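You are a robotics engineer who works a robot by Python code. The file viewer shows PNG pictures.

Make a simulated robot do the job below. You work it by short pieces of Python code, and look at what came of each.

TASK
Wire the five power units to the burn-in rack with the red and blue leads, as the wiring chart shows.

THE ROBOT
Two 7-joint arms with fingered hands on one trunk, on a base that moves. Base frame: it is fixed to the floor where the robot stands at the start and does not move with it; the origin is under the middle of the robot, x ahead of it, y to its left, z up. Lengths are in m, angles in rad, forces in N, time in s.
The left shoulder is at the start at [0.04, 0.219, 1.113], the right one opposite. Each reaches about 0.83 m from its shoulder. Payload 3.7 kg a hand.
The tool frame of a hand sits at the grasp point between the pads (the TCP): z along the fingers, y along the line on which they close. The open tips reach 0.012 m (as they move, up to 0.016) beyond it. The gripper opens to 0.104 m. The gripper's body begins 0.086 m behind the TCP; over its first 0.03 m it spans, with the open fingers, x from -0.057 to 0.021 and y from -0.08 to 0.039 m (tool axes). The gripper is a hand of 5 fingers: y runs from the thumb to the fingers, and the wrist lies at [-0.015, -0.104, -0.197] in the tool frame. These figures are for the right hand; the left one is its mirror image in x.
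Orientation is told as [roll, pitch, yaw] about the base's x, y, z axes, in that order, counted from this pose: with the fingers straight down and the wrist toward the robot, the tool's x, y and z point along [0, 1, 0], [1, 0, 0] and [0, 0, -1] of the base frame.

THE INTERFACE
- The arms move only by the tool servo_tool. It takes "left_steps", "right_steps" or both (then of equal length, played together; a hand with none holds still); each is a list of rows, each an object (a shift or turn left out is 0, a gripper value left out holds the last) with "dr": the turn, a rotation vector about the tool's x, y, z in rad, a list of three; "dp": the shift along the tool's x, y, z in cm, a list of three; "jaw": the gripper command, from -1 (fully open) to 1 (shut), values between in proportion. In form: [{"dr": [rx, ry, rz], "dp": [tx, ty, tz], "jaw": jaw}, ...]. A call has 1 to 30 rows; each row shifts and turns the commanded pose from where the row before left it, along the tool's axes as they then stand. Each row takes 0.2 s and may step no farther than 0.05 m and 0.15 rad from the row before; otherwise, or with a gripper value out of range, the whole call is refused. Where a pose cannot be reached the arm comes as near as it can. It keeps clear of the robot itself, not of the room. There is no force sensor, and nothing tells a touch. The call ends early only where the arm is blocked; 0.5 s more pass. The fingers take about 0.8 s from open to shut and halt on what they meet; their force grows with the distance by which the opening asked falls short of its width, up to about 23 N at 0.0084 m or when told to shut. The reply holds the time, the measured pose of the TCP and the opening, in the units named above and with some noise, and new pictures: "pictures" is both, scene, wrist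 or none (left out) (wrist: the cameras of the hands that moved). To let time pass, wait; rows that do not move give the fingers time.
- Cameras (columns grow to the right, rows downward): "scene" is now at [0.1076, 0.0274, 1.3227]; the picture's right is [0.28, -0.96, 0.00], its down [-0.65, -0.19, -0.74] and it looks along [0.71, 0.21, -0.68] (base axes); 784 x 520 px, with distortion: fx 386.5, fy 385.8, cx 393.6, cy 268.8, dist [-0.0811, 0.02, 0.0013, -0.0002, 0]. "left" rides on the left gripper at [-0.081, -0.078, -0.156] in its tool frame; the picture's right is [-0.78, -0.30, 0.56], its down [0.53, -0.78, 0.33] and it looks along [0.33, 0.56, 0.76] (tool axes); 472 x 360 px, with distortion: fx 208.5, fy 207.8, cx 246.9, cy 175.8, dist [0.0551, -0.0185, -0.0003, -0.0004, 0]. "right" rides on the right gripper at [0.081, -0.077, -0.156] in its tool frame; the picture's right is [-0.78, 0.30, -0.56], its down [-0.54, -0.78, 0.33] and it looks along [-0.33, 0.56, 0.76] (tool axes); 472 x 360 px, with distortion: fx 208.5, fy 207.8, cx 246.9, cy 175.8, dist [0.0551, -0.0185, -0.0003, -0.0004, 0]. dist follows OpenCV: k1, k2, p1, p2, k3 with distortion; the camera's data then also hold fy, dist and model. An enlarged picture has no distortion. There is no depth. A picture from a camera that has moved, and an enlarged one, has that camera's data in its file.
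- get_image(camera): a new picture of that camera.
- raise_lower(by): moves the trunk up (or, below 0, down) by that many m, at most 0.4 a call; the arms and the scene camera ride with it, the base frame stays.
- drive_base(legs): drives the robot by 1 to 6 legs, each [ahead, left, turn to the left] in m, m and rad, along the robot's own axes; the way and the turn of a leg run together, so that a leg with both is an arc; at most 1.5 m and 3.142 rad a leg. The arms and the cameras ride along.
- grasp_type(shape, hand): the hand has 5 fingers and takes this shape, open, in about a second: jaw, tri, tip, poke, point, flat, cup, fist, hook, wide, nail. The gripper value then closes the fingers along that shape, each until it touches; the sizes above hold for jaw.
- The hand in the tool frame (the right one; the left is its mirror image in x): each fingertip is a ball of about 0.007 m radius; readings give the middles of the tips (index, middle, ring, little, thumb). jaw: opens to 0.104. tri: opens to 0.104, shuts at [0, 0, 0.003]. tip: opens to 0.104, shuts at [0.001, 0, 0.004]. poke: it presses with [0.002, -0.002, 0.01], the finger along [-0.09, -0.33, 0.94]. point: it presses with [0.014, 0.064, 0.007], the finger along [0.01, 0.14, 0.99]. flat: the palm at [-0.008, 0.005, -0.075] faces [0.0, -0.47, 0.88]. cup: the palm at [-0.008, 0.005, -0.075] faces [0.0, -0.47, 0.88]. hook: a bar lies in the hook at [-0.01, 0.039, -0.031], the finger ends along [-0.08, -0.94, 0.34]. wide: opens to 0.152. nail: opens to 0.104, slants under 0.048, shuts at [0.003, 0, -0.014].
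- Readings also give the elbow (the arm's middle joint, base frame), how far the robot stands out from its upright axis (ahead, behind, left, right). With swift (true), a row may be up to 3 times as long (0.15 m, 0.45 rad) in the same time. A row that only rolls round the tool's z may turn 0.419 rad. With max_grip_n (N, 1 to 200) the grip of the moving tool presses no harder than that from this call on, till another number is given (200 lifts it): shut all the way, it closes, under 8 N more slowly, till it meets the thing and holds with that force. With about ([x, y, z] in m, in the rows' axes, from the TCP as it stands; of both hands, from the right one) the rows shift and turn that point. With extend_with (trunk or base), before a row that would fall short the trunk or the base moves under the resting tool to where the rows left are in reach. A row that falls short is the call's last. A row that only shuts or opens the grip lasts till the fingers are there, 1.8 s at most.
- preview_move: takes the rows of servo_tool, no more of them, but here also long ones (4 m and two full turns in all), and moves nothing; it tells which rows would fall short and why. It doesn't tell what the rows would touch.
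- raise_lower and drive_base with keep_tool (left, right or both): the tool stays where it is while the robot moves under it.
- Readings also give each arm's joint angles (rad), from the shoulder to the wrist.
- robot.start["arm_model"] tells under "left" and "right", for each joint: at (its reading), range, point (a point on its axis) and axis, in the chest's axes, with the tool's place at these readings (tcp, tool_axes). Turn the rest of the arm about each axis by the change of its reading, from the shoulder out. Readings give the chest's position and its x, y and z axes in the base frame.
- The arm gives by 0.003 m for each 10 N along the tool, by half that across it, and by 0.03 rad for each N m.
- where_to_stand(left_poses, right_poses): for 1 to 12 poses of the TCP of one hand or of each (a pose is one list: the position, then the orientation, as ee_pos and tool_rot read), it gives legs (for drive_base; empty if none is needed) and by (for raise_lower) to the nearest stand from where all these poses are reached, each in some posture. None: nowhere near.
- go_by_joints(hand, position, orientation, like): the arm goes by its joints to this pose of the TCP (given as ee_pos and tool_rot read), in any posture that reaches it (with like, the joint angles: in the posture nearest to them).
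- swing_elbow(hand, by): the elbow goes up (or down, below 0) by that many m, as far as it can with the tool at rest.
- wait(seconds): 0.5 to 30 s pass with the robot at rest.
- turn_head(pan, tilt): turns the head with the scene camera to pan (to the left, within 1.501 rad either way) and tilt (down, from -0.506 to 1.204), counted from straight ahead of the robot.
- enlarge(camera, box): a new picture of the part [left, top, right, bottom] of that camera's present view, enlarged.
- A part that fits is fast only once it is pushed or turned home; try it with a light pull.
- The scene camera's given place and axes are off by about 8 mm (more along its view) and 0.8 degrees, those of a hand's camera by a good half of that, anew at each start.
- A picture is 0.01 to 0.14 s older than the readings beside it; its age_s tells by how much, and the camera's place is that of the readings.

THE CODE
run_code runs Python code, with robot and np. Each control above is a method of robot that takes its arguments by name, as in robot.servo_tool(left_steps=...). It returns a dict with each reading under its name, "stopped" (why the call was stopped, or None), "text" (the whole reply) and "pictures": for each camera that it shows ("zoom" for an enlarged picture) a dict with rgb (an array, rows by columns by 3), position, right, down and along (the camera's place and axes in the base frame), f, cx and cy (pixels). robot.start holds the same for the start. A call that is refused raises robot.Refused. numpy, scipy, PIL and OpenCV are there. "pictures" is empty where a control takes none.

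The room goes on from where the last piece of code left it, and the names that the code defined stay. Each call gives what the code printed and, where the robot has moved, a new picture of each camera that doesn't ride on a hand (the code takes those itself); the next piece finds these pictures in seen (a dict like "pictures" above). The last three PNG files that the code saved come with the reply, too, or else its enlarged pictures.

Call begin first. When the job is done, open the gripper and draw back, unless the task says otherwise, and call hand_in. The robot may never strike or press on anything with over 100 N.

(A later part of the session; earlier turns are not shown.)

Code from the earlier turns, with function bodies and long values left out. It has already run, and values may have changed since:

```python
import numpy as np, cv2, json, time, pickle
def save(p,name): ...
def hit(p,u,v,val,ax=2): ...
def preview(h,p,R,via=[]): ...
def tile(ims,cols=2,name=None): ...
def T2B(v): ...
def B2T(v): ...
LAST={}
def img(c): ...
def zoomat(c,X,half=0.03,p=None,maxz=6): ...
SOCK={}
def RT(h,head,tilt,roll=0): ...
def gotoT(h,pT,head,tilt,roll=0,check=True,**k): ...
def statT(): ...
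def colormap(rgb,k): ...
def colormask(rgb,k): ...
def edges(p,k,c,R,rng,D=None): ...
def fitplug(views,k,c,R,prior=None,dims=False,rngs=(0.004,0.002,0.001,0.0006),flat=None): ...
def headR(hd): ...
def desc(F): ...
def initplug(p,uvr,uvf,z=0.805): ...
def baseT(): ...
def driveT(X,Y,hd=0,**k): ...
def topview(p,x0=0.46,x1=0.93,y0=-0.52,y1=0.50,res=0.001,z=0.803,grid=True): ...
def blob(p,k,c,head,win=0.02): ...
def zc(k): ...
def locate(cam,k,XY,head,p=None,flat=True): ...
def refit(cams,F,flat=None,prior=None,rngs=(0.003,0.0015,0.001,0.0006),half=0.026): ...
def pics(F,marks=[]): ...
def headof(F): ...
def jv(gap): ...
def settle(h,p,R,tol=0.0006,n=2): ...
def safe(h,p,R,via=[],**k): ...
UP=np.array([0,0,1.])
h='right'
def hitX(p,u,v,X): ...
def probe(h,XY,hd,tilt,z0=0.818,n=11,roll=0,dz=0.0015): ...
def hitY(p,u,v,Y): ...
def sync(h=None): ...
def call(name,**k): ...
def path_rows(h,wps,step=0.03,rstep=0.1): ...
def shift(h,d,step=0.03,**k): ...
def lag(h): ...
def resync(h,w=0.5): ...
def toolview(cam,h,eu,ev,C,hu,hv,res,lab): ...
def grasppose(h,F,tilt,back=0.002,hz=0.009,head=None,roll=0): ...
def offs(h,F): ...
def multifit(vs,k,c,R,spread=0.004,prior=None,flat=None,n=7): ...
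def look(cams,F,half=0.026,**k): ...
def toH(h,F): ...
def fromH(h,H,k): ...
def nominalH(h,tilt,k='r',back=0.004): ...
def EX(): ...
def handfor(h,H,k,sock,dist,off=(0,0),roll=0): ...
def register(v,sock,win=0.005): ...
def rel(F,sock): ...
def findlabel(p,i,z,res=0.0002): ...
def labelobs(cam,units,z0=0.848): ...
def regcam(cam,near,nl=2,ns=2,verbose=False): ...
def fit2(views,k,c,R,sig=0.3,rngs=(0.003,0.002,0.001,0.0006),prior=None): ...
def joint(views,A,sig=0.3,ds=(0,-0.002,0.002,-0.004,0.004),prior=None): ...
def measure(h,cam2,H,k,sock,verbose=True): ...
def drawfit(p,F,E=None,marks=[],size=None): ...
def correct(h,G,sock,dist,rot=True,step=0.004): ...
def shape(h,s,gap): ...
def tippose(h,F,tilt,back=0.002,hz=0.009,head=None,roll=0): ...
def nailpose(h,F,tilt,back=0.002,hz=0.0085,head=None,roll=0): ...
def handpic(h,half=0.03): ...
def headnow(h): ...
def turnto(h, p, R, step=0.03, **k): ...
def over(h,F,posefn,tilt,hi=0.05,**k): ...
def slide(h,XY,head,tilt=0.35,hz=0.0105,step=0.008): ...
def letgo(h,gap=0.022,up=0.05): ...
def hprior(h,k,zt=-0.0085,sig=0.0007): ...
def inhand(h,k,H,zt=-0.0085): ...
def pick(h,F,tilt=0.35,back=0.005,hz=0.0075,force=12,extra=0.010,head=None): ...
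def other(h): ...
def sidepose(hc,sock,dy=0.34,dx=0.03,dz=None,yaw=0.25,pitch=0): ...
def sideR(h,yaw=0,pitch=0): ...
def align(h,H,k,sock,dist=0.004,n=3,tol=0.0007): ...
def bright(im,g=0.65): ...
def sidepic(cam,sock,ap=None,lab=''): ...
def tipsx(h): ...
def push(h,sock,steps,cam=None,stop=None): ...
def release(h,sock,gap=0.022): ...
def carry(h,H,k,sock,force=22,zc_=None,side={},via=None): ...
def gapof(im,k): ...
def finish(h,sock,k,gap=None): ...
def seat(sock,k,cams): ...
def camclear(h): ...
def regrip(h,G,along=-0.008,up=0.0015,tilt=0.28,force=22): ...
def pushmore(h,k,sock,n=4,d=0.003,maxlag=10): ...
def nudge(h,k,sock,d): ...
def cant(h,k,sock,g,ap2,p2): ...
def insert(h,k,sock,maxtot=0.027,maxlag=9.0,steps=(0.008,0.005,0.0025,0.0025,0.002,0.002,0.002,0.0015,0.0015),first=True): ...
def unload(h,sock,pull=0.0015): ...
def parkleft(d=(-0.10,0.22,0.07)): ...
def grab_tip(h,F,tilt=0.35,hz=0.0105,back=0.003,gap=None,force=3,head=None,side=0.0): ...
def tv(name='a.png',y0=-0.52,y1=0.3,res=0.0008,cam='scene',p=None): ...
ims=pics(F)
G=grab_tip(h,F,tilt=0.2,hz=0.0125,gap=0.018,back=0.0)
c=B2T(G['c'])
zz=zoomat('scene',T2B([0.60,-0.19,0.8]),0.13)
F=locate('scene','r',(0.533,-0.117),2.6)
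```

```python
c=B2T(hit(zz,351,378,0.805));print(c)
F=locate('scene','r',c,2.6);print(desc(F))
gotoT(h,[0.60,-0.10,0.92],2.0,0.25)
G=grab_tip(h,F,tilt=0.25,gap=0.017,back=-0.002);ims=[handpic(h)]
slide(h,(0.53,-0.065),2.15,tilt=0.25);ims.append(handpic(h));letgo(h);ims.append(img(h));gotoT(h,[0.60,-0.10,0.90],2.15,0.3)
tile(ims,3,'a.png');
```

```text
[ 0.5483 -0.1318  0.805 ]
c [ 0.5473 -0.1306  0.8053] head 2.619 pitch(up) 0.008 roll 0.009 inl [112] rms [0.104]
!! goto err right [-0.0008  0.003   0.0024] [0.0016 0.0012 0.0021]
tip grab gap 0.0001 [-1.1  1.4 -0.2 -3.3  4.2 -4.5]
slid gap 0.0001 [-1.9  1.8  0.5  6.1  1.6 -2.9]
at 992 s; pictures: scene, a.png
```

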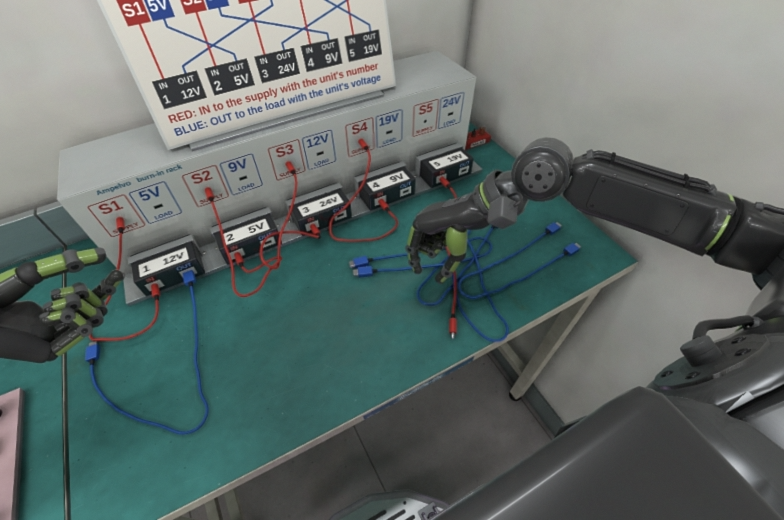

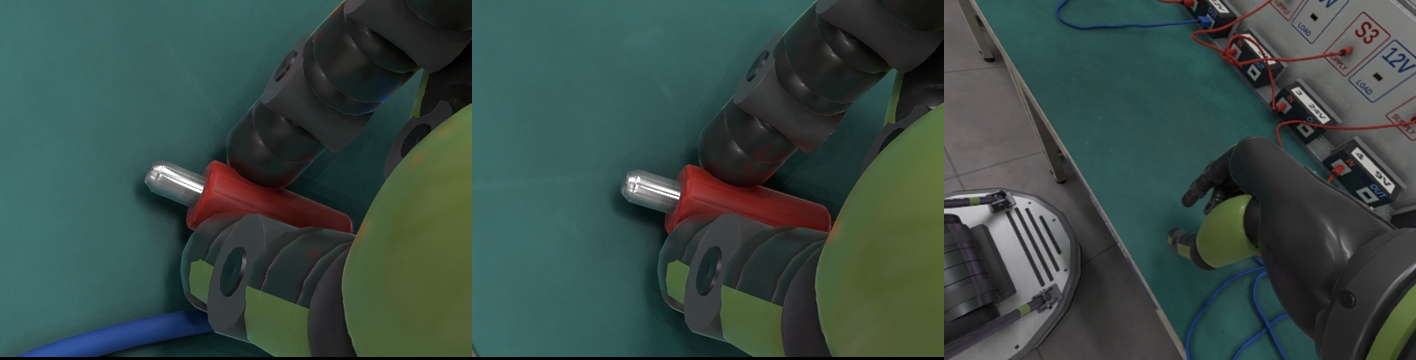

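```python
Sx=img('scene');c=B2T(hit(Sx,453,326,0.805));print(c)
F=locate('scene','r',c,2.6);print(desc(F))
G=grab_tip(h,F,tilt=0.25,gap=0.018,back=0.0);ims=[handpic(h)]
slide(h,(0.555,-0.06),2.15,tilt=0.25);slide(h,(0.635,-0.035),1.8,tilt=0.25);ims.append(handpic(h));letgo(h);gotoT(h,[0.70,-0.10,0.92],1.8,0.3)
Sx=img('scene');ims.append(topview(Sx,0.48,0.80,-0.25,0.1,0.0008))
tile(ims,3,'a.png');
```

```text
[ 0.5422 -0.119   0.805 ]
c [ 0.5418 -0.1184  0.8054] head 2.541 pitch(up) 0.007 roll 0.005 inl [116] rms [0.058]
tip grab gap 0.0045 [ 0.2  1.1  0.6 -0.6 -0.8 -0.4]
slid gap 0.0031 [-0.6  0.4  0.4  8.  -3.1 -0.9]
slid gap 0.0031 [-1.4 -0.  -0.1  3.6 -2.2  0.1]
at 1006 s; pictures: scene, a.png
```

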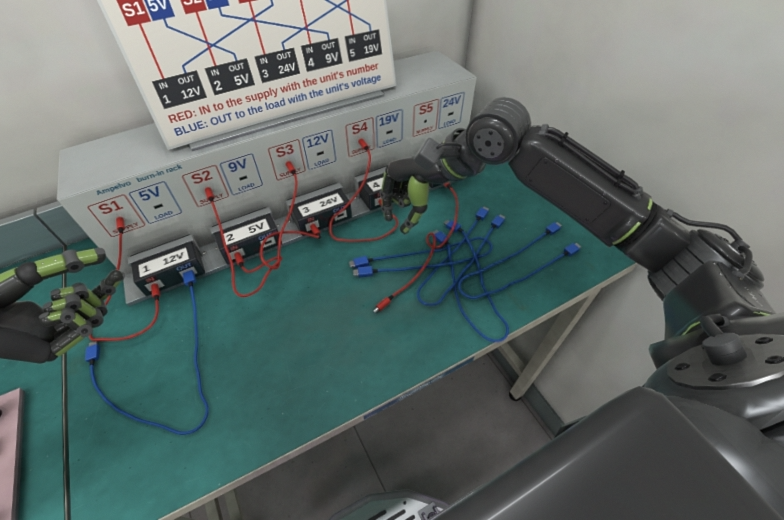

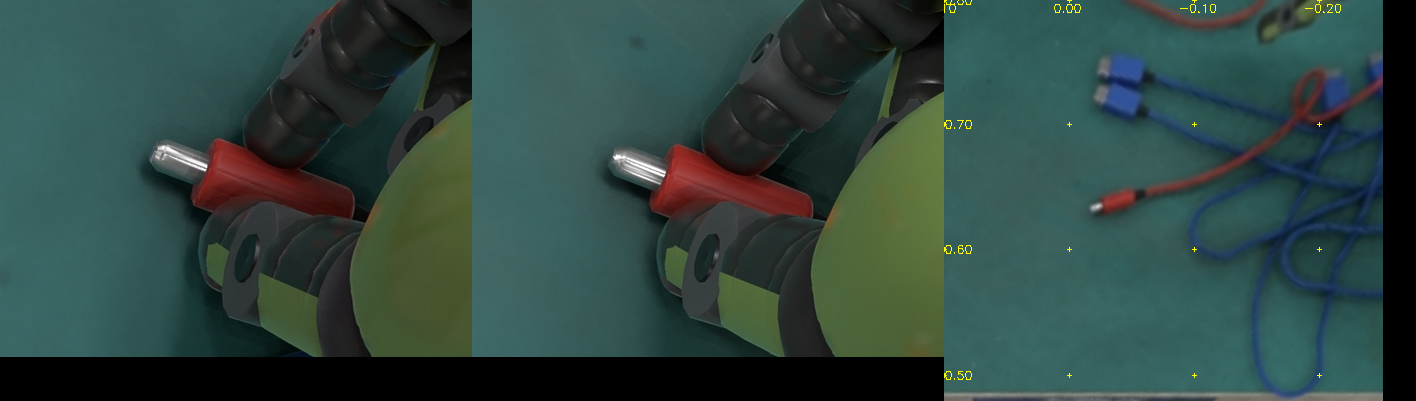

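```python
gotoT(h,[0.68,0.0,0.92],1.6,0.3);driveT(0.247,0.115);statT()
F=locate('scene','r',(0.638,-0.04),1.85);print(desc(F))
H,ims=pick(h,F,tilt=0.36,back=0.006)
H=carry(h,H,'r','S5',force=20,side=dict(dz=0.15,dx=0.04));statT()
G,H=align(h,H,'r','S5');tile(pics(G,[SOCK['S5']])+[LAST['right'],LAST['left']],2,'a.png');print(camclear(h))
```

```text
left [0.7102 0.2317 1.0561] head -0.370 tilt 1.570 roll -1.570 gap 0.0199 q [ 1.57  1.18 -1.61  2.    2.13 -0.75  2.39] elb [0.43 0.62 1.17]
right [ 0.7186 -0.0455  0.9191] head 1.600 tilt 0.296 roll 0.002 gap 0.0228 q [ 0.59  0.77 -0.58  2.12  0.75 -1.39  0.91] elb [ 0.43 -0.31  0.99]
base [0.2501 0.1209] -0.012 out [0.514, 0.336, 0.571, 0.511] chest z 1.1737 t 1009.3
c [ 0.6365 -0.037   0.8054] head 1.870 pitch(up) 0.001 roll 0.001 inl [116] rms [0.06]
!! goto err right [ 0.0021 -0.0002 -0.0023] [0.0018 0.0009 0.0009]
pick lag [-0.4 -0.4 -0.7] gap 0.006 0.0058
c [ 0.6328 -0.0396  0.8265] head 1.914 pitch(up) -0.019 roll 0.004 inl [74] rms [0.093] plug in tool [ 5.3 -3.8 -7.5] axis [ 0.928 -0.055  0.367]; tips along/side/up [[-4.4, 13.0, 5.3], [-4.5, -9.5, 5.4]] gap 0.0059
tip-sock [-40.6  -3.5   0.6] yaw -0.028 pitch 0.037 roll 0.000 inl [70] plug in tool [ 5.1 -1.1 -7.2] axis [ 0.941 -0.023  0.337]; tips along/side/up [[-3.1, 9.1, 5.7], [-3.6, -11.7, 7.0]] gap 0.0043
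left [ 0.8463 -0.1226  1.    ] head -0.143 tilt 1.569 roll -1.570 gap 0.0199 q [ 1.44 -0.05 -1.59  0.94  1.92 -0.63  2.57] elb [0.6  0.3  1.13]
right [ 0.8888 -0.2931  0.9202] head -0.027 tilt 0.347 roll -0.000 gap 0.0041 q [ 0.95  0.47 -0.52  1.17  0.01 -1.72  1.77] elb [ 0.53 -0.24  1.02]
base [0.2499 0.1211] -0.012 out [0.653, 0.335, 0.274, 0.46] chest z 1.1717 t 1034.6
right ['lab5:1'] shift [-0.2 -0.   0. ] res 0.01 | left ['lab5:4', 'lab4:4'] shift [-0.1 -0.7  1.2] res 0.11
   tip-sock [-11.2  -0.3   4.8] yaw -0.111 pitch 0.087 roll -0.018 inl [65, 35] off [0.02 0.15] H [ 7.6 -2.7 -9.1] [0.963 0.083 0.256]
right ['lab5:2'] shift [-1.3 -0.1  0.3] res 0.05 | left ['lab5:4', 'lab4:4'] shift [-0.2 -0.8  1.2] res 0.11
   tip-sock [-6.1 -2.5 -0.9] yaw 0.015 pitch 0.011 roll -0.032 inl [65, 31] off [2.53 0.02] H [ 6.7 -1.3 -7.9] [0.967 0.074 0.245]
right ['lab5:2'] shift [-1.6 -0.   0.4] res 0.05 | left ['lab5:4', 'lab4:4'] shift [-0.1 -0.8  1.2] res 0.12
   tip-sock [-4.   1.1  1.2] yaw 0.017 pitch -0.001 roll -0.027 inl [68, 19] off [0.02 0.06] H [ 6.4 -2.5 -7.8] [0.968 0.053 0.245]
right ['lab5:2'] shift [-1.2 -0.2  0.4] res 0.04 | left ['lab5:4', 'lab4:4'] shift [-0.1 -0.7  1.2] res 0.12
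   tip-sock [-3.8  0.1 -0.6] yaw 0.003 pitch 0.006 roll -0.037 inl [66, 34] off [2.02 0.07] H [ 7.2 -1.2 -7.3] [0.969 0.051 0.241]
33.6
at 1039 s; pictures: scene, a.png
```

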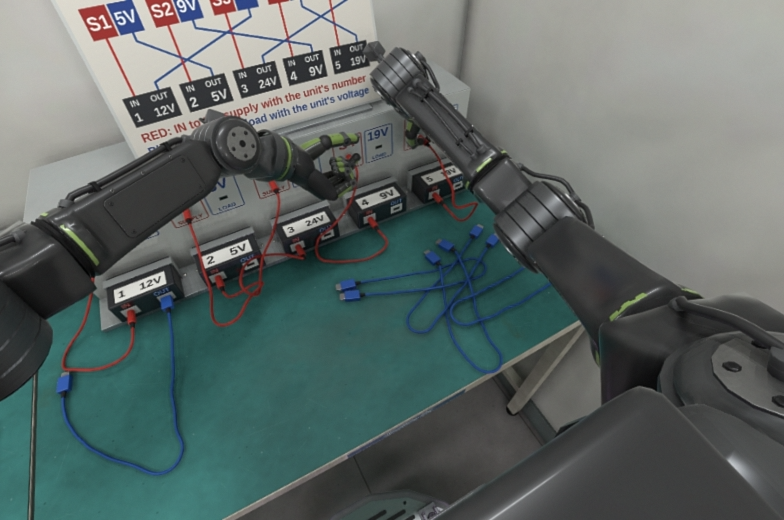

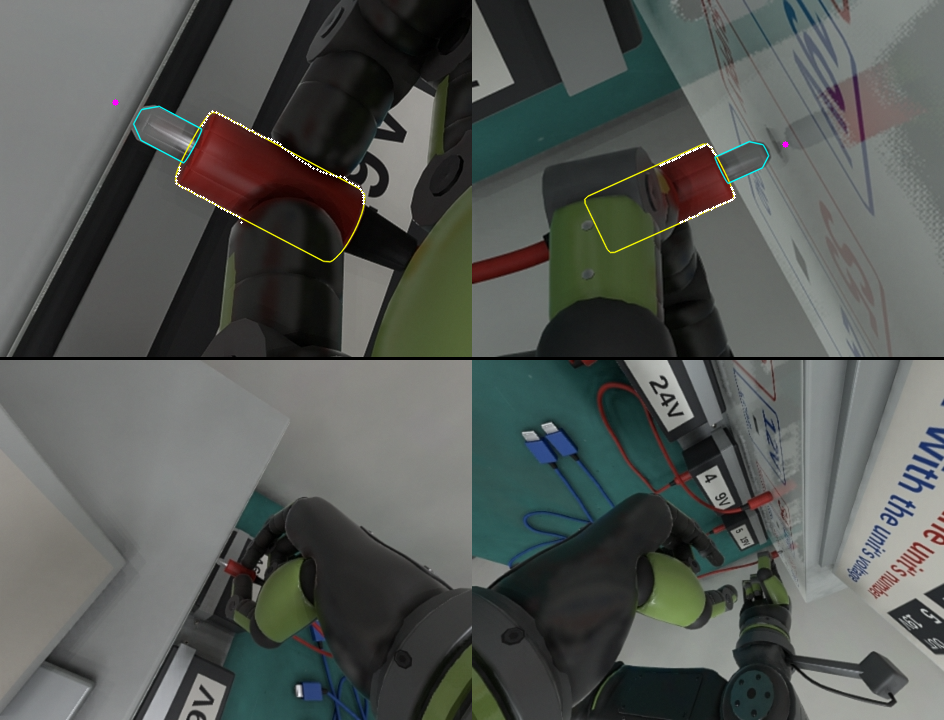

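```python
import glob, re
fs=sorted(glob.glob('lib*.py'),key=lambda s:int(re.sub(r'\D','',s) or 0))
import ast
SRC={}
for f in fs:
    t=open(f).read()
    try:
        for n in ast.parse(t).body:
            if isinstance(n,ast.FunctionDef): SRC[n.name]=(f,ast.get_source_segment(t,n))
    except Exception as e: print(f,e)
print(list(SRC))
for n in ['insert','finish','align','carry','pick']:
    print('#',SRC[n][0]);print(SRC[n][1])
```

```text
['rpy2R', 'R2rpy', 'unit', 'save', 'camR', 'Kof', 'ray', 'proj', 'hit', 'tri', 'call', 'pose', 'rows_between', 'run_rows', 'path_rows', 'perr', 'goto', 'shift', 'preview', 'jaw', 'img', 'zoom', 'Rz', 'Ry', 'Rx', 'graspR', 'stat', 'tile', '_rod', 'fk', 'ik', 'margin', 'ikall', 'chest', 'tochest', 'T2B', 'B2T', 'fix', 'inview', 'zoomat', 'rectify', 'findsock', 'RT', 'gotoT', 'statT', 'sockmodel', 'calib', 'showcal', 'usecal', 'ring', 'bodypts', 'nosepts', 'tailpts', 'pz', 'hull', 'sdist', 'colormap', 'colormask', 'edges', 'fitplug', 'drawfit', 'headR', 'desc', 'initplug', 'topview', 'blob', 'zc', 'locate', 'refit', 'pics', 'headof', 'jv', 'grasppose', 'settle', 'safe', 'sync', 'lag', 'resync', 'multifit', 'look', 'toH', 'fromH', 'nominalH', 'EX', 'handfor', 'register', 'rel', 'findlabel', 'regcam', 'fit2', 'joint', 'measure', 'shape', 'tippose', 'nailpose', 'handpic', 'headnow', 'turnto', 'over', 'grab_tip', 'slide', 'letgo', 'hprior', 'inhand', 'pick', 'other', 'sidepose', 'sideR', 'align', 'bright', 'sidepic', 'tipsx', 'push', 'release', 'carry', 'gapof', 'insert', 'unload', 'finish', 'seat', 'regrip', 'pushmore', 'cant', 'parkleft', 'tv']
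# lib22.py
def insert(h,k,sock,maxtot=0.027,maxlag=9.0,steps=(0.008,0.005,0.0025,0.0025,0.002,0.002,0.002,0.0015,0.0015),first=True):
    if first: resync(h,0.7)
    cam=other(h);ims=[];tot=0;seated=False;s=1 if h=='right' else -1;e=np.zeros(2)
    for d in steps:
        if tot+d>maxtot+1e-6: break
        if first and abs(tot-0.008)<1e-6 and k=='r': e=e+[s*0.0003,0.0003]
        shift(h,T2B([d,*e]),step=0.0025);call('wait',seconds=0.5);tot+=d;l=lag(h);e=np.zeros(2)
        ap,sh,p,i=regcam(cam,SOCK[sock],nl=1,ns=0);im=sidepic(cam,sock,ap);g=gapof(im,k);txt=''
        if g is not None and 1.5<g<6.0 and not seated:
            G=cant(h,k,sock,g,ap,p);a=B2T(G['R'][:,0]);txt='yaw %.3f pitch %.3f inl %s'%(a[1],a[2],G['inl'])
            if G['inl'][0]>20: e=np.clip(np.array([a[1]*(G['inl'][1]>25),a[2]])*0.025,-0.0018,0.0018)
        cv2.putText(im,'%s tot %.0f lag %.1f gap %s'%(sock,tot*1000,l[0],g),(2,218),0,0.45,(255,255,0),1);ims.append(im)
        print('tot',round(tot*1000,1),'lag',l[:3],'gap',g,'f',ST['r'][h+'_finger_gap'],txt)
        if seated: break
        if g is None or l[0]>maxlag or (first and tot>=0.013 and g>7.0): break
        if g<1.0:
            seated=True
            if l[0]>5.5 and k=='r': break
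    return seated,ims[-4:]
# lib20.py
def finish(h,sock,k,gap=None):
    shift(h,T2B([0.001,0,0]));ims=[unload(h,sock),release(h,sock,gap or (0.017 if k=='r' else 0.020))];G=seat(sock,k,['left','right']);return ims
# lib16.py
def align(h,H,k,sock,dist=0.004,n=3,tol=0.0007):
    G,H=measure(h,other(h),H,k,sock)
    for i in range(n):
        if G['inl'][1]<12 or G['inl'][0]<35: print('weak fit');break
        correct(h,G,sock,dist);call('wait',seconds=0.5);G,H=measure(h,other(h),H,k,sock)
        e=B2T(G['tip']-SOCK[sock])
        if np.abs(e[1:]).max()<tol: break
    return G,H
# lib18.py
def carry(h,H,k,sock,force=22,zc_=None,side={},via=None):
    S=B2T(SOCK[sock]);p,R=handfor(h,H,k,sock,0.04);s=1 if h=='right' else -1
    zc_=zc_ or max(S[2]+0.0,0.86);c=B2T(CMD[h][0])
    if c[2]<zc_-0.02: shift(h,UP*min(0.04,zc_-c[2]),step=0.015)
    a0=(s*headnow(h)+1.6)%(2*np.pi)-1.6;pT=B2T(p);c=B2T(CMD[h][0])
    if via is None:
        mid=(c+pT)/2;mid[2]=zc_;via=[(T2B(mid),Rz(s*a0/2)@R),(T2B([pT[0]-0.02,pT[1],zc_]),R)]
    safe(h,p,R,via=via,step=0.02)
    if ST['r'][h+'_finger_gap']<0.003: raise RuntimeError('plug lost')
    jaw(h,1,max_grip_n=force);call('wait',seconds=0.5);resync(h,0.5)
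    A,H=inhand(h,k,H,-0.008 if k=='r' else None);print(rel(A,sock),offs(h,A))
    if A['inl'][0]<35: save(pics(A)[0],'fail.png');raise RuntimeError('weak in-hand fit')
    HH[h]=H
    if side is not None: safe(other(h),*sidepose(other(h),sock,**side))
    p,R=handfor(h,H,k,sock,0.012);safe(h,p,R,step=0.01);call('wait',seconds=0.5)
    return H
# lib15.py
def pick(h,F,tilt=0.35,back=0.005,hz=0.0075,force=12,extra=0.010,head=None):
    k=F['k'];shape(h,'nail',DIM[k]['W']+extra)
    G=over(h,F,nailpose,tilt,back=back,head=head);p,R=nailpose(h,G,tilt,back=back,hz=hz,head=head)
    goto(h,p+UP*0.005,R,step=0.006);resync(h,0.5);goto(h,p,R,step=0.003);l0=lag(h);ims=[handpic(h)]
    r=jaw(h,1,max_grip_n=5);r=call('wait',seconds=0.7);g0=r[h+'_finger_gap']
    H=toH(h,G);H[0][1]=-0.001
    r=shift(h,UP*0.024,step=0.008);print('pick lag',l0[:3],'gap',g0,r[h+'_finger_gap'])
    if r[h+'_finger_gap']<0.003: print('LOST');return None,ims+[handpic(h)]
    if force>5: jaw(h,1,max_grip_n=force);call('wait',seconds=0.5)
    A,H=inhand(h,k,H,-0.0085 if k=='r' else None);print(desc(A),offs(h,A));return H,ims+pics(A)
at 1039 s; pictures: none, as the robot has not moved
```

```python
h='right'
shift(h,T2B([-0.001,0,0.0004])); ok,ims2=insert(h,'r','S5');print(ok);tile(ims2,2,'a.png')
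```

```text
tot 8.0 lag [ 1.7  0.7 -0.9] gap 5.75 f 0.0039 yaw 0.015 pitch 0.015 inl [34, 56]
tot 13.0 lag [3.3 1.1 0.4] gap 4.375 f 0.0039 yaw 0.050 pitch 0.024 inl [37, 40]
tot 15.5 lag [5.1 0.8 1.1] gap 3.25 f 0.0041 yaw 0.016 pitch -0.031 inl [31, 22]
tot 18.0 lag [ 4.   2.4 -0.2] gap -0.5 f 0.0042 
tot 20.0 lag [5.8 2.5 0. ] gap -0.5 f 0.0042 
True
at 1047 s; pictures: scene, a.png
```

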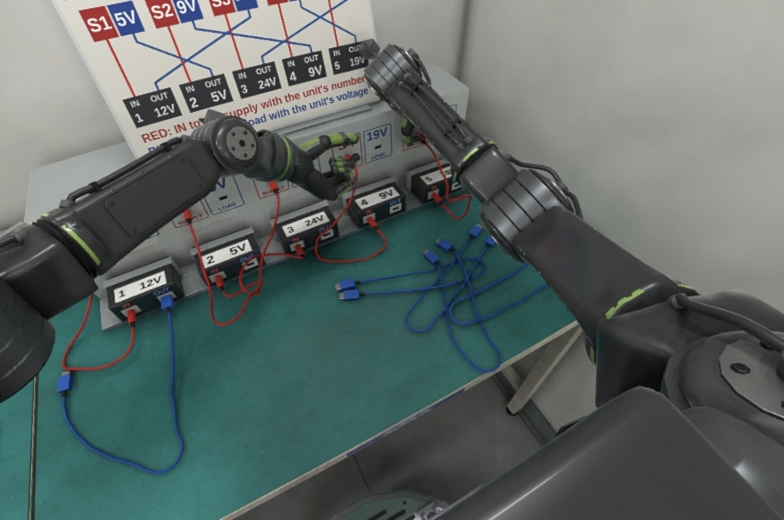

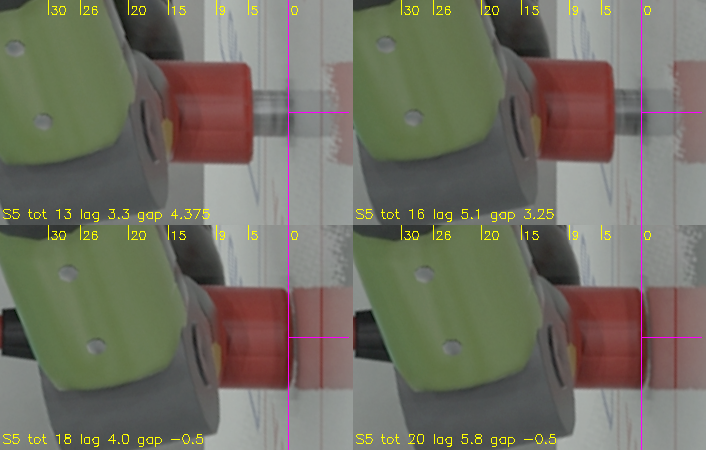

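```python
ims=finish(h,'S5','r');tile(ims,2,'b.png')
parkleft((-0.1,0.28,0.08))
statT()
```

```text
pull [-2.4  0.7 -2. ]
open 0.018
S5 front gap mm -0.38 tip-sock [ 9.4 -1.3 -0.2] yaw -0.034 pitch 0.017 roll -0.011 inl [111, 118]
left [0.7462 0.1565 1.0817] head 0.104 tilt 1.552 roll -1.568 gap 0.0199 q [ 1.57  0.92 -1.53  1.89  1.98 -0.75  2.63] elb [0.5  0.58 1.18]
right [ 0.8749 -0.2921  0.9713] head 0.052 tilt 0.248 roll 0.008 gap 0.018 q [ 1.04  0.51 -0.52  1.22  0.09 -1.84  1.6 ] elb [ 0.54 -0.25  1.05]
base [0.2499 0.1211] -0.012 out [0.638, 0.333, 0.525, 0.466] chest z 1.1778 t 1057.6
at 1058 s; pictures: scene, b.png
```

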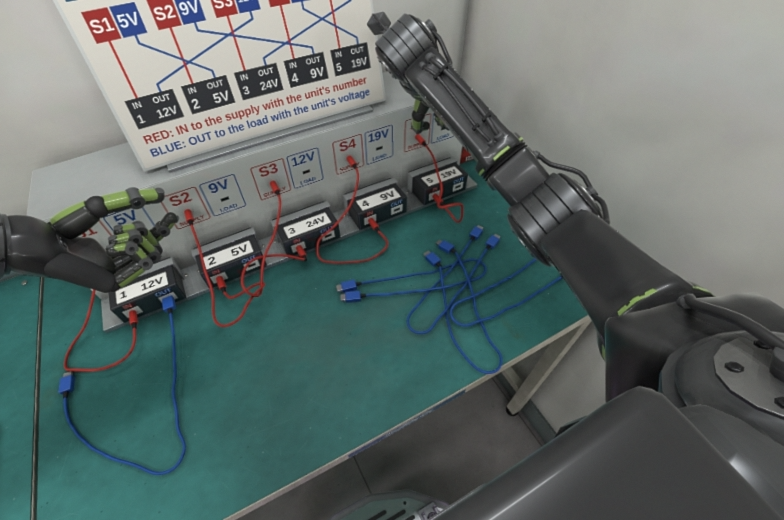

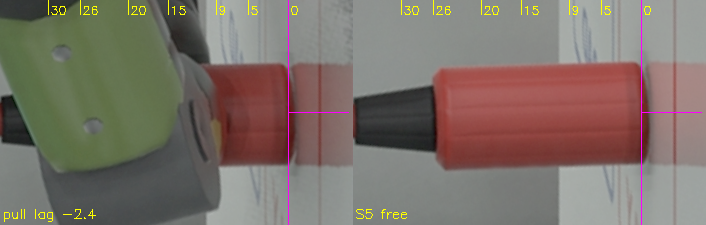

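```python
gotoT(h,[0.76,-0.30,1.0],0.4,0.3)
call('wait',seconds=0.5)
p=img('right');s=img('scene')
t1=topview(p,0.46,0.88,-0.52,0.1,0.0007)
save(t1,'a.png');save(p['rgb'],'b.png')
statT()
```

```text
!! goto err right [-0.0037 -0.0016 -0.0007] [ 0.0036 -0.0036 -0.0029]
left [0.7459 0.1562 1.0821] head -0.372 tilt 1.568 roll -1.569 gap 0.0199 q [ 1.57  0.92 -1.54  1.89  1.98 -0.74  2.63] elb [0.5  0.58 1.18]
right [ 0.7641 -0.2989  1.0008] head 0.403 tilt 0.296 roll -0.003 gap 0.018 q [ 0.67  0.84 -0.27  1.9   0.39 -1.89  1.44] elb [ 0.43 -0.33  1.02]
base [0.2499 0.1211] -0.012 out [0.54, 0.333, 0.524, 0.53] chest z 1.1792 t 1060.3
at 1060 s; pictures: scene, a.png, b.png
```

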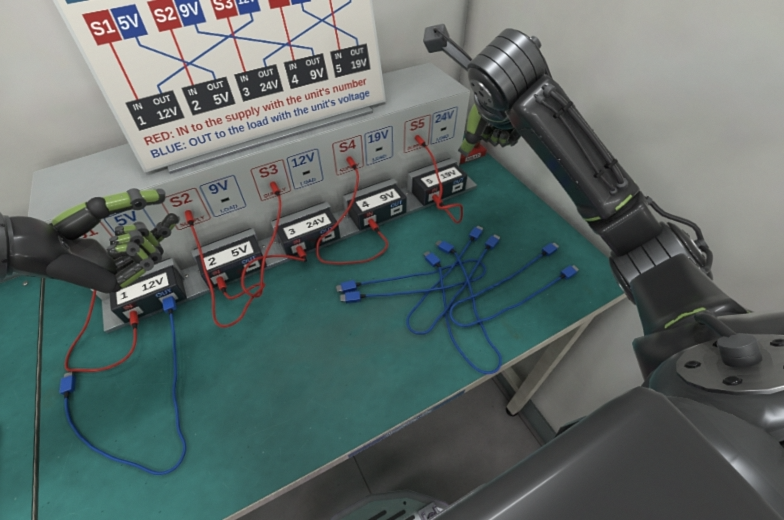

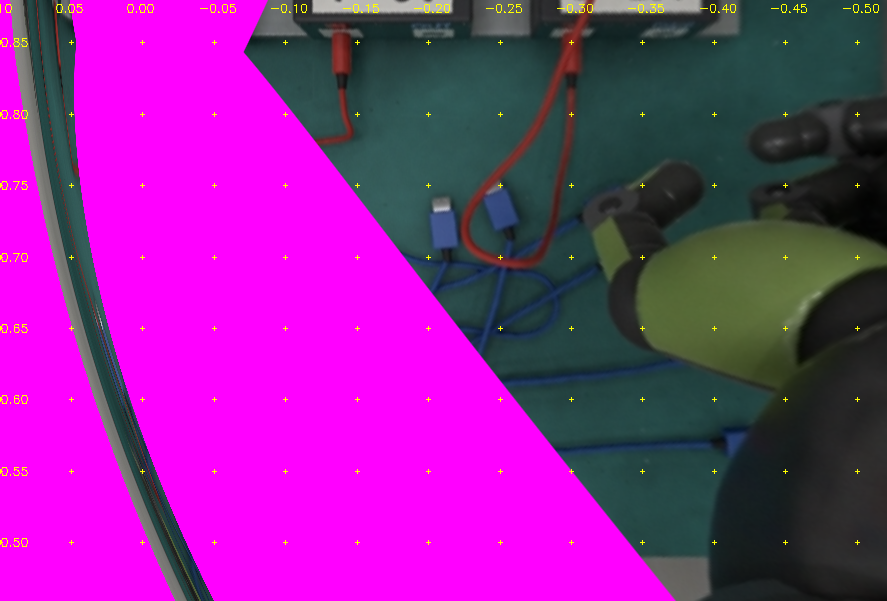

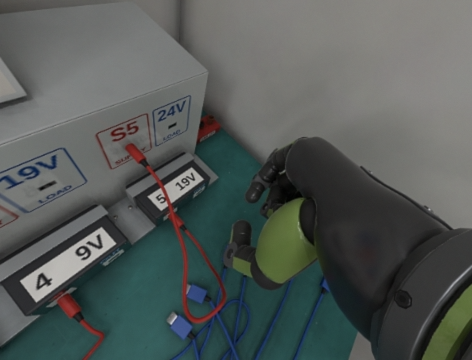

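```python
z=zoomat('scene',T2B([0.64,-0.24,0.8]),0.15)
save(z,'b.png')
save(topview(z,0.46,0.88,-0.52,0.05,0.0006),'a.png')
z2=zoomat('scene',T2B([0.84,0.08,0.85]),0.13);save(z2,'c.png')
```

```text
at 1060 s; pictures: b.png, a.png, c.png
```

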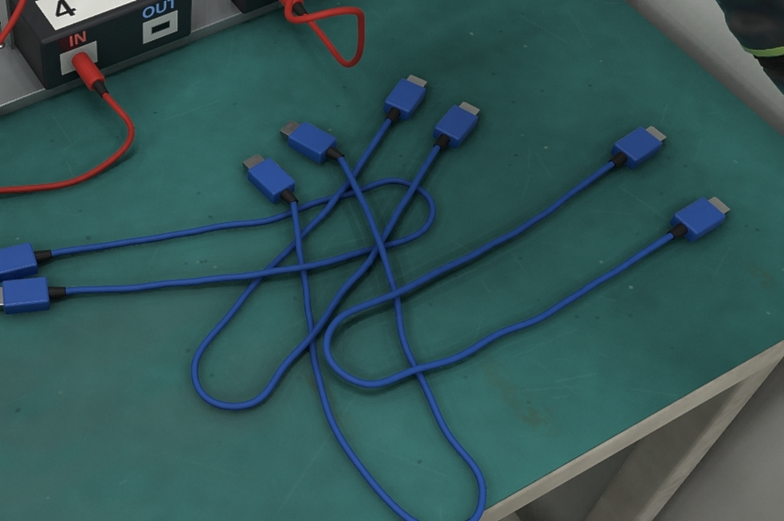

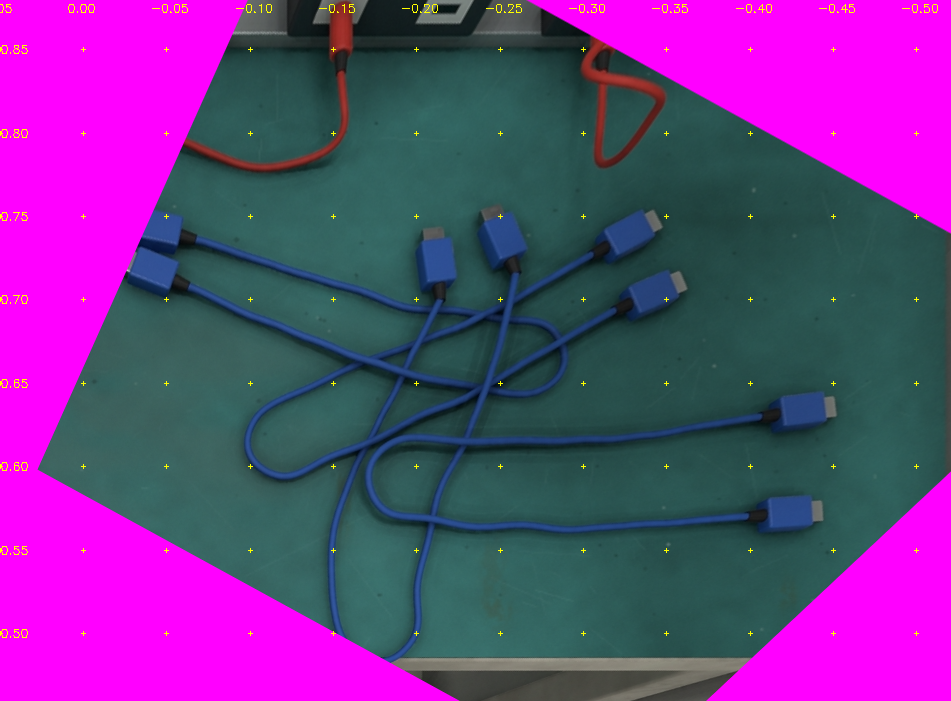

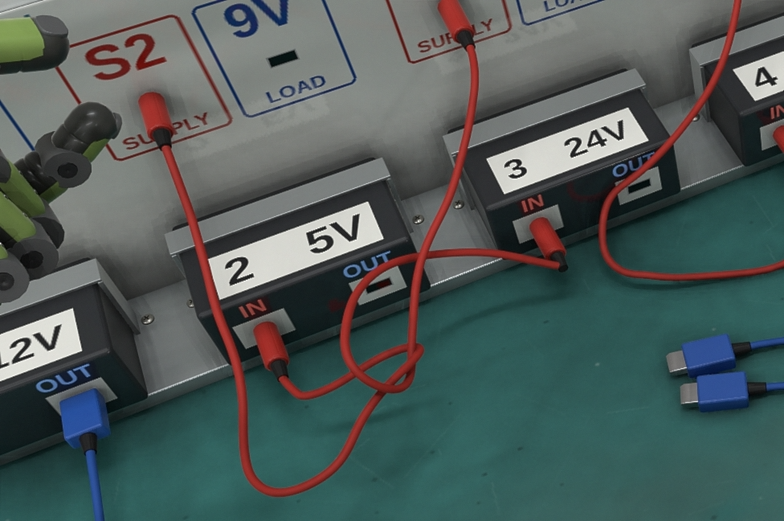

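```python
E1=locate('scene','b',(0.633,-0.43),-1.5);E2=locate('scene','b',(0.573,-0.423),-1.55)
print(desc(E1));print(desc(E2))
tile(pics(E1)+pics(E2),2,'a.png')
def pv(p,R,via=[]): return preview(h,p,R,via)['text'].split('\n')[0][:150]
for F in(E1,E2):
    p,R=nailpose(h,F,0.0,back=0,hz=0.0075,head=headof(F)+np.pi);print(B2T(p),pv(p,R),[ (np.round(q,2)) for q in []])
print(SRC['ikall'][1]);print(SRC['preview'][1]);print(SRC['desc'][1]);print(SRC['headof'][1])
```

```text
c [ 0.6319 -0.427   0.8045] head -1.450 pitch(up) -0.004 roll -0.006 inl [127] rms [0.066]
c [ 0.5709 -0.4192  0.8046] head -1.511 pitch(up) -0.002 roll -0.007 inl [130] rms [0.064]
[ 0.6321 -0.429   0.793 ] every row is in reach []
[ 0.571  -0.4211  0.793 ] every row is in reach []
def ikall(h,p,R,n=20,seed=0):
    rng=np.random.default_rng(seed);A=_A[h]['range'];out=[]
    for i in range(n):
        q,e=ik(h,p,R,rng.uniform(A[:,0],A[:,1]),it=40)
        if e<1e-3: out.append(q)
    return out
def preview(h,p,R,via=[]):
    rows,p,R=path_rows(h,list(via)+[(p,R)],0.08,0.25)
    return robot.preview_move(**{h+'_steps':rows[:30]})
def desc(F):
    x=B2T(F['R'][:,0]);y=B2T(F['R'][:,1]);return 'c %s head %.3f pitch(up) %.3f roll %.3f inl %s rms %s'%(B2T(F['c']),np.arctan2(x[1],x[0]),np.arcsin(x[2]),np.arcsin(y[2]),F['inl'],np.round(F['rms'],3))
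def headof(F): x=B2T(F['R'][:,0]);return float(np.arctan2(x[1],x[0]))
at 1060 s; pictures: scene, a.png
```

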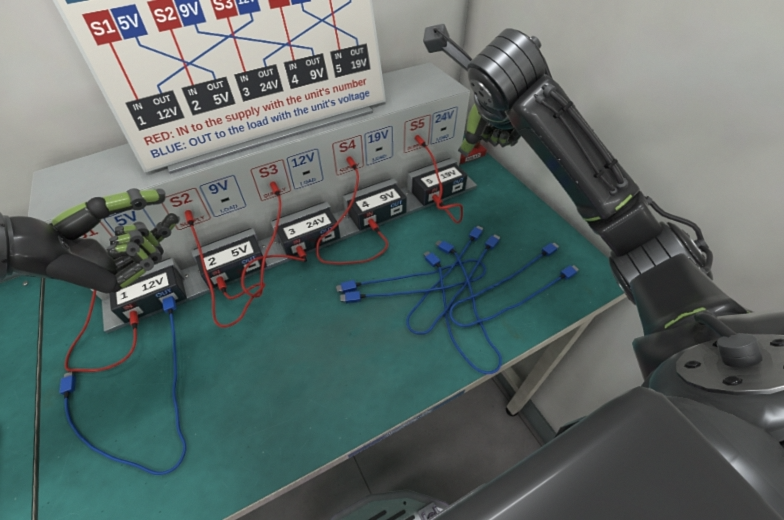

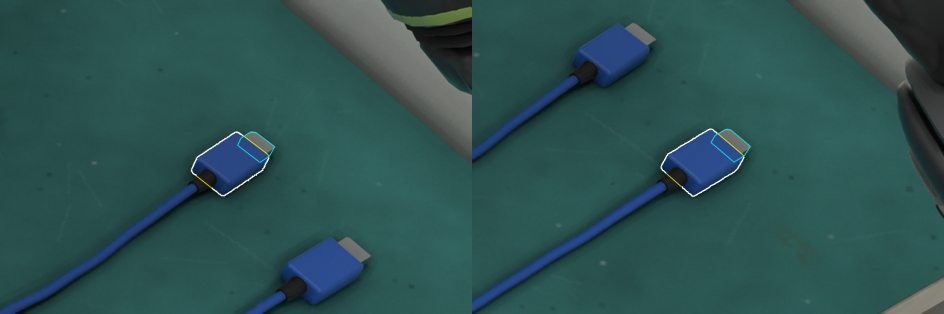

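```python
p,R=nailpose(h,E2,0.0,back=0,hz=0.0075,head=headof(E2)+np.pi)
safe(h,T2B([0.62,-0.32,0.93]),R);statT()
safe(h,p+UP*0.06,R);statT()
call('wait',seconds=0.5)
save(img('right'),'a.png')
```

```text
left [0.7462 0.1552 1.081 ] head -0.172 tilt 1.567 roll -1.569 gap 0.0199 q [ 1.57  0.92 -1.54  1.89  1.98 -0.74  2.62] elb [0.5  0.58 1.18]
right [ 0.6196 -0.3205  0.9297] head 1.628 tilt -0.006 roll -0.004 gap 0.018 q [-0.4   1.03  0.6   2.12  1.1  -1.29  0.14] elb [ 0.24 -0.38  1.03]
base [0.2499 0.1211] -0.012 out [0.508, 0.333, 0.523, 0.568] chest z 1.1788 t 1063.9
left [0.7461 0.1551 1.0811] head -0.259 tilt 1.569 roll -1.570 gap 0.0199 q [ 1.57  0.92 -1.54  1.89  1.98 -0.74  2.62] elb [0.5  0.58 1.18]
right [ 0.5717 -0.4209  0.8534] head 1.628 tilt -0.004 roll -0.004 gap 0.018 q [-0.56  0.85  0.77  1.83  1.21 -1.16 -0.35] elb [ 0.19 -0.35  1.  ]
base [0.2499 0.1211] -0.012 out [0.507, 0.333, 0.523, 0.605] chest z 1.1788 t 1065.5
at 1066 s; pictures: scene, a.png
```

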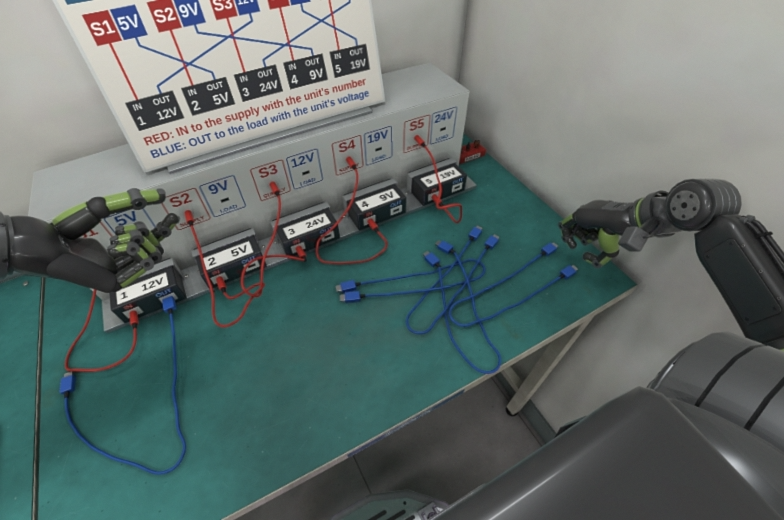

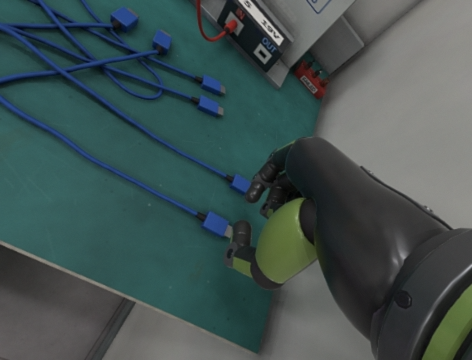

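```python
H,ims=pick(h,E2,tilt=0.0,back=0.0,head=headof(E2)+np.pi,force=10)
tile(ims,2,'a.png');statT()
```

```text
pick lag [ 0.4  0.5 -0.2] gap 0.0132 0.0126
c [ 0.5668 -0.4219  0.827 ] head -1.488 pitch(up) -0.018 roll -0.010 inl [84] rms [0.073] plug in tool [ 1.5 -1.3 -9.8] axis [-0.999  0.025  0.022]; tips along/side/up [[-2.9, 14.4, 3.8], [-2.3, -13.8, 5.9]] gap 0.0119
left [0.746  0.1551 1.0812] head -0.338 tilt 1.567 roll -1.568 gap 0.0199 q [ 1.58  0.92 -1.54  1.89  1.99 -0.75  2.63] elb [0.5  0.57 1.18]
right [ 0.5682 -0.4233  0.8172] head 1.629 tilt -0.004 roll 0.001 gap 0.0119 q [-0.56  0.82  0.71  1.78  1.2  -1.09 -0.39] elb [ 0.19 -0.34  0.99]
base [0.2499 0.1211] -0.012 out [0.507, 0.337, 0.523, 0.608] chest z 1.1722 t 1074.1
at 1074 s; pictures: scene, a.png
```

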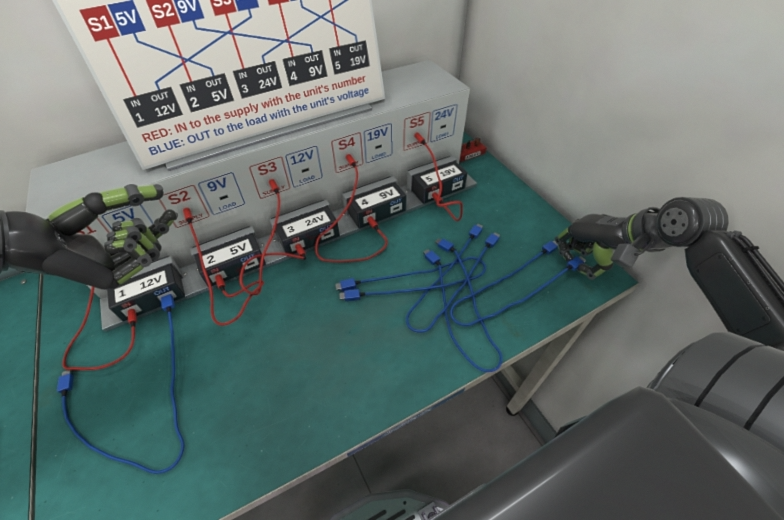

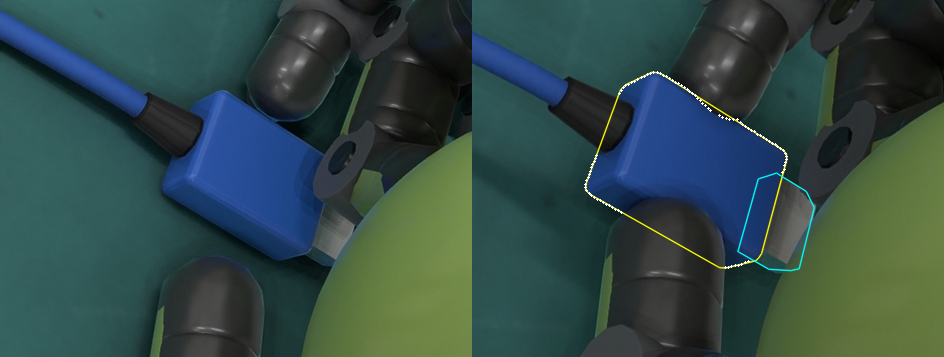

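```python
print(SRC.get('driveT',('',''))[1])
shift(h,UP*0.04,step=0.015)
via=[(T2B([0.555,-0.39,0.91]),RT(h,1.3,0)),(T2B([0.54,-0.30,0.96]),RT(h,0.7,0))]
p,R=T2B([0.56,-0.19,0.98]),RT(h,0.25,0)
print(pv(p,R,via))
safe(h,p,R,via=via,step=0.02);statT()
```

```text
right hand would fall short: row 5, 6, 7 (row 5: joint 4 at its end (1 is at the shoulder); short by 0.017 m and 0.087 rad; another posture of the arm
Traceback (most recent call last):
  File "code132", line 6, in <module>
    safe(h,p,R,via=via,step=0.02);statT()
    ~~~~^^^^^^^^^^^^^^^^^^^^^^^^^
RuntimeError: PREVIEW right hand would fall short: row 5, 6, 7 (row 5: joint 4 at its end (1 is at the shoulder); short by 0.017 m and 0.087 rad; another posture of the arm reaches the last pose; with extend_with the robot looks for a place from which the rows are in reach)
at 1075 s; pictures: scene
```

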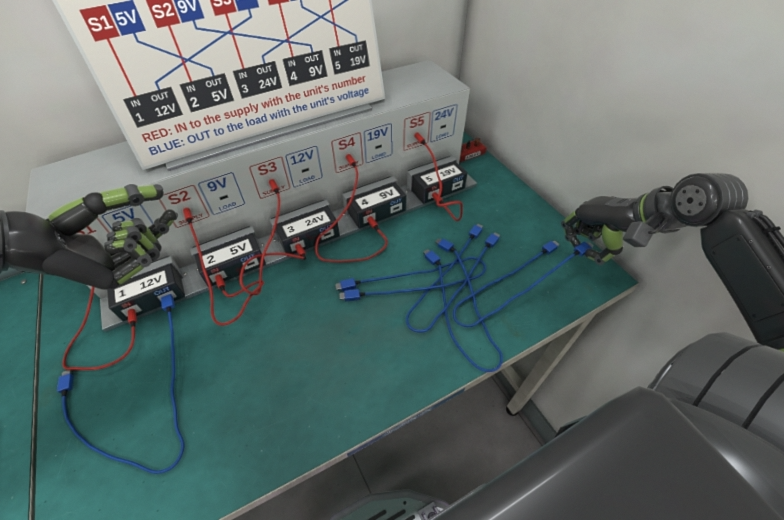

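```python
import dis
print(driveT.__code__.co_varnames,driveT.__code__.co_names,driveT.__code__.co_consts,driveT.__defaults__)
print(SRC['call'][1]);print(SRC['sync'][1]);print(SRC['resync'][1]);print(SRC['fix'][1])
via=[(T2B([0.56,-0.40,0.90]),RT(h,1.3,0)),(T2B([0.57,-0.37,0.93]),RT(h,0.8,0))]
p,R=T2B([0.60,-0.33,0.94]),RT(h,0.4,0)
print(pv(p,R,via))
```

```text
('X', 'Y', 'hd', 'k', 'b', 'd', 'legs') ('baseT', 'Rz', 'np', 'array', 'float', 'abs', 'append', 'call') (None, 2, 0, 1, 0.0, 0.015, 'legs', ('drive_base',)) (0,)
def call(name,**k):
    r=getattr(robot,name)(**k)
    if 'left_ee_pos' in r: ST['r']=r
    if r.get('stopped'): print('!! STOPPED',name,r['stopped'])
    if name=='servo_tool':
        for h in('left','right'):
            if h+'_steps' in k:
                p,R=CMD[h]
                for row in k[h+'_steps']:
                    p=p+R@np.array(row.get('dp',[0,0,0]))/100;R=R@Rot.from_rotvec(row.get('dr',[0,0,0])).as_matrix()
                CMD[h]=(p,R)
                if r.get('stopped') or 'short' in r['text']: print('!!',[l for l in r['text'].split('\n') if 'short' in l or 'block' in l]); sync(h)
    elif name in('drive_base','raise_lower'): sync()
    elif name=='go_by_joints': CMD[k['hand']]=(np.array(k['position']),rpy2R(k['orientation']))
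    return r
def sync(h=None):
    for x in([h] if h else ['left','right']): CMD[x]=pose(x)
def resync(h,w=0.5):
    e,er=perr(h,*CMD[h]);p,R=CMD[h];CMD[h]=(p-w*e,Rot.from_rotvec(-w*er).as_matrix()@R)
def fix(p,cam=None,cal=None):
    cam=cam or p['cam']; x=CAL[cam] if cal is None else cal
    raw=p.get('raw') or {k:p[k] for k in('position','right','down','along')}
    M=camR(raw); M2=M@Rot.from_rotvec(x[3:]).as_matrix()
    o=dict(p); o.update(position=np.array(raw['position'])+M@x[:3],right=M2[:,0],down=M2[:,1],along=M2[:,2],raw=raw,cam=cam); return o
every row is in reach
at 1075 s; pictures: scene
```

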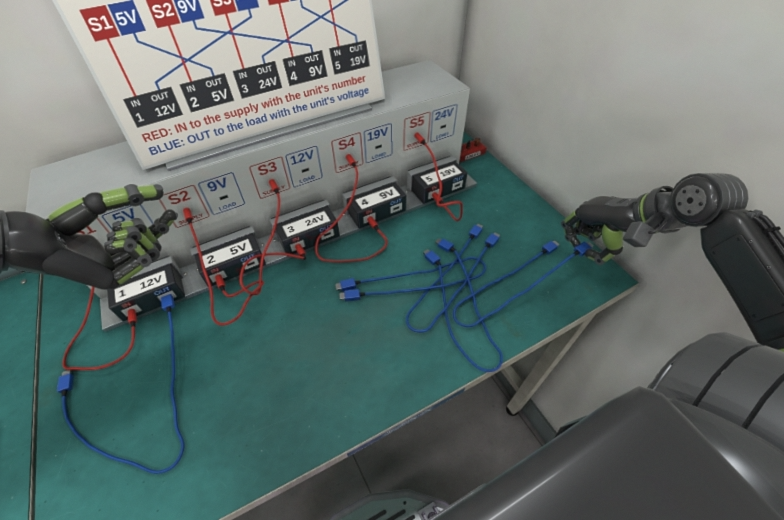

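```python
safe(h,p,R,via=via,step=0.02)
a=zoomat('scene',T2B([0.62,-0.24,0.85]),0.17)
driveT(0.20,0.30);statT()
b=zoomat('scene',T2B([0.62,-0.2,0.85]),0.17)
tile([a,b],2,'a.png')
```

```text
left [0.6956 0.336  1.0812] head -0.526 tilt 1.567 roll -1.567 gap 0.0199 q [ 1.58  0.92 -1.54  1.89  1.99 -0.75  2.63] elb [0.45 0.75 1.17]
right [ 0.5474 -0.1505  0.9401] head 0.405 tilt -0.001 roll -0.000 gap 0.0117 q [ 0.03  1.22  0.04  2.28  0.66 -1.94  1.61] elb [ 0.26 -0.22  1.07]
base [0.1963 0.2983] -0.004 out [0.507, 0.338, 0.524, 0.595] chest z 1.1732 t 1080.4
at 1080 s; pictures: scene, a.png
```

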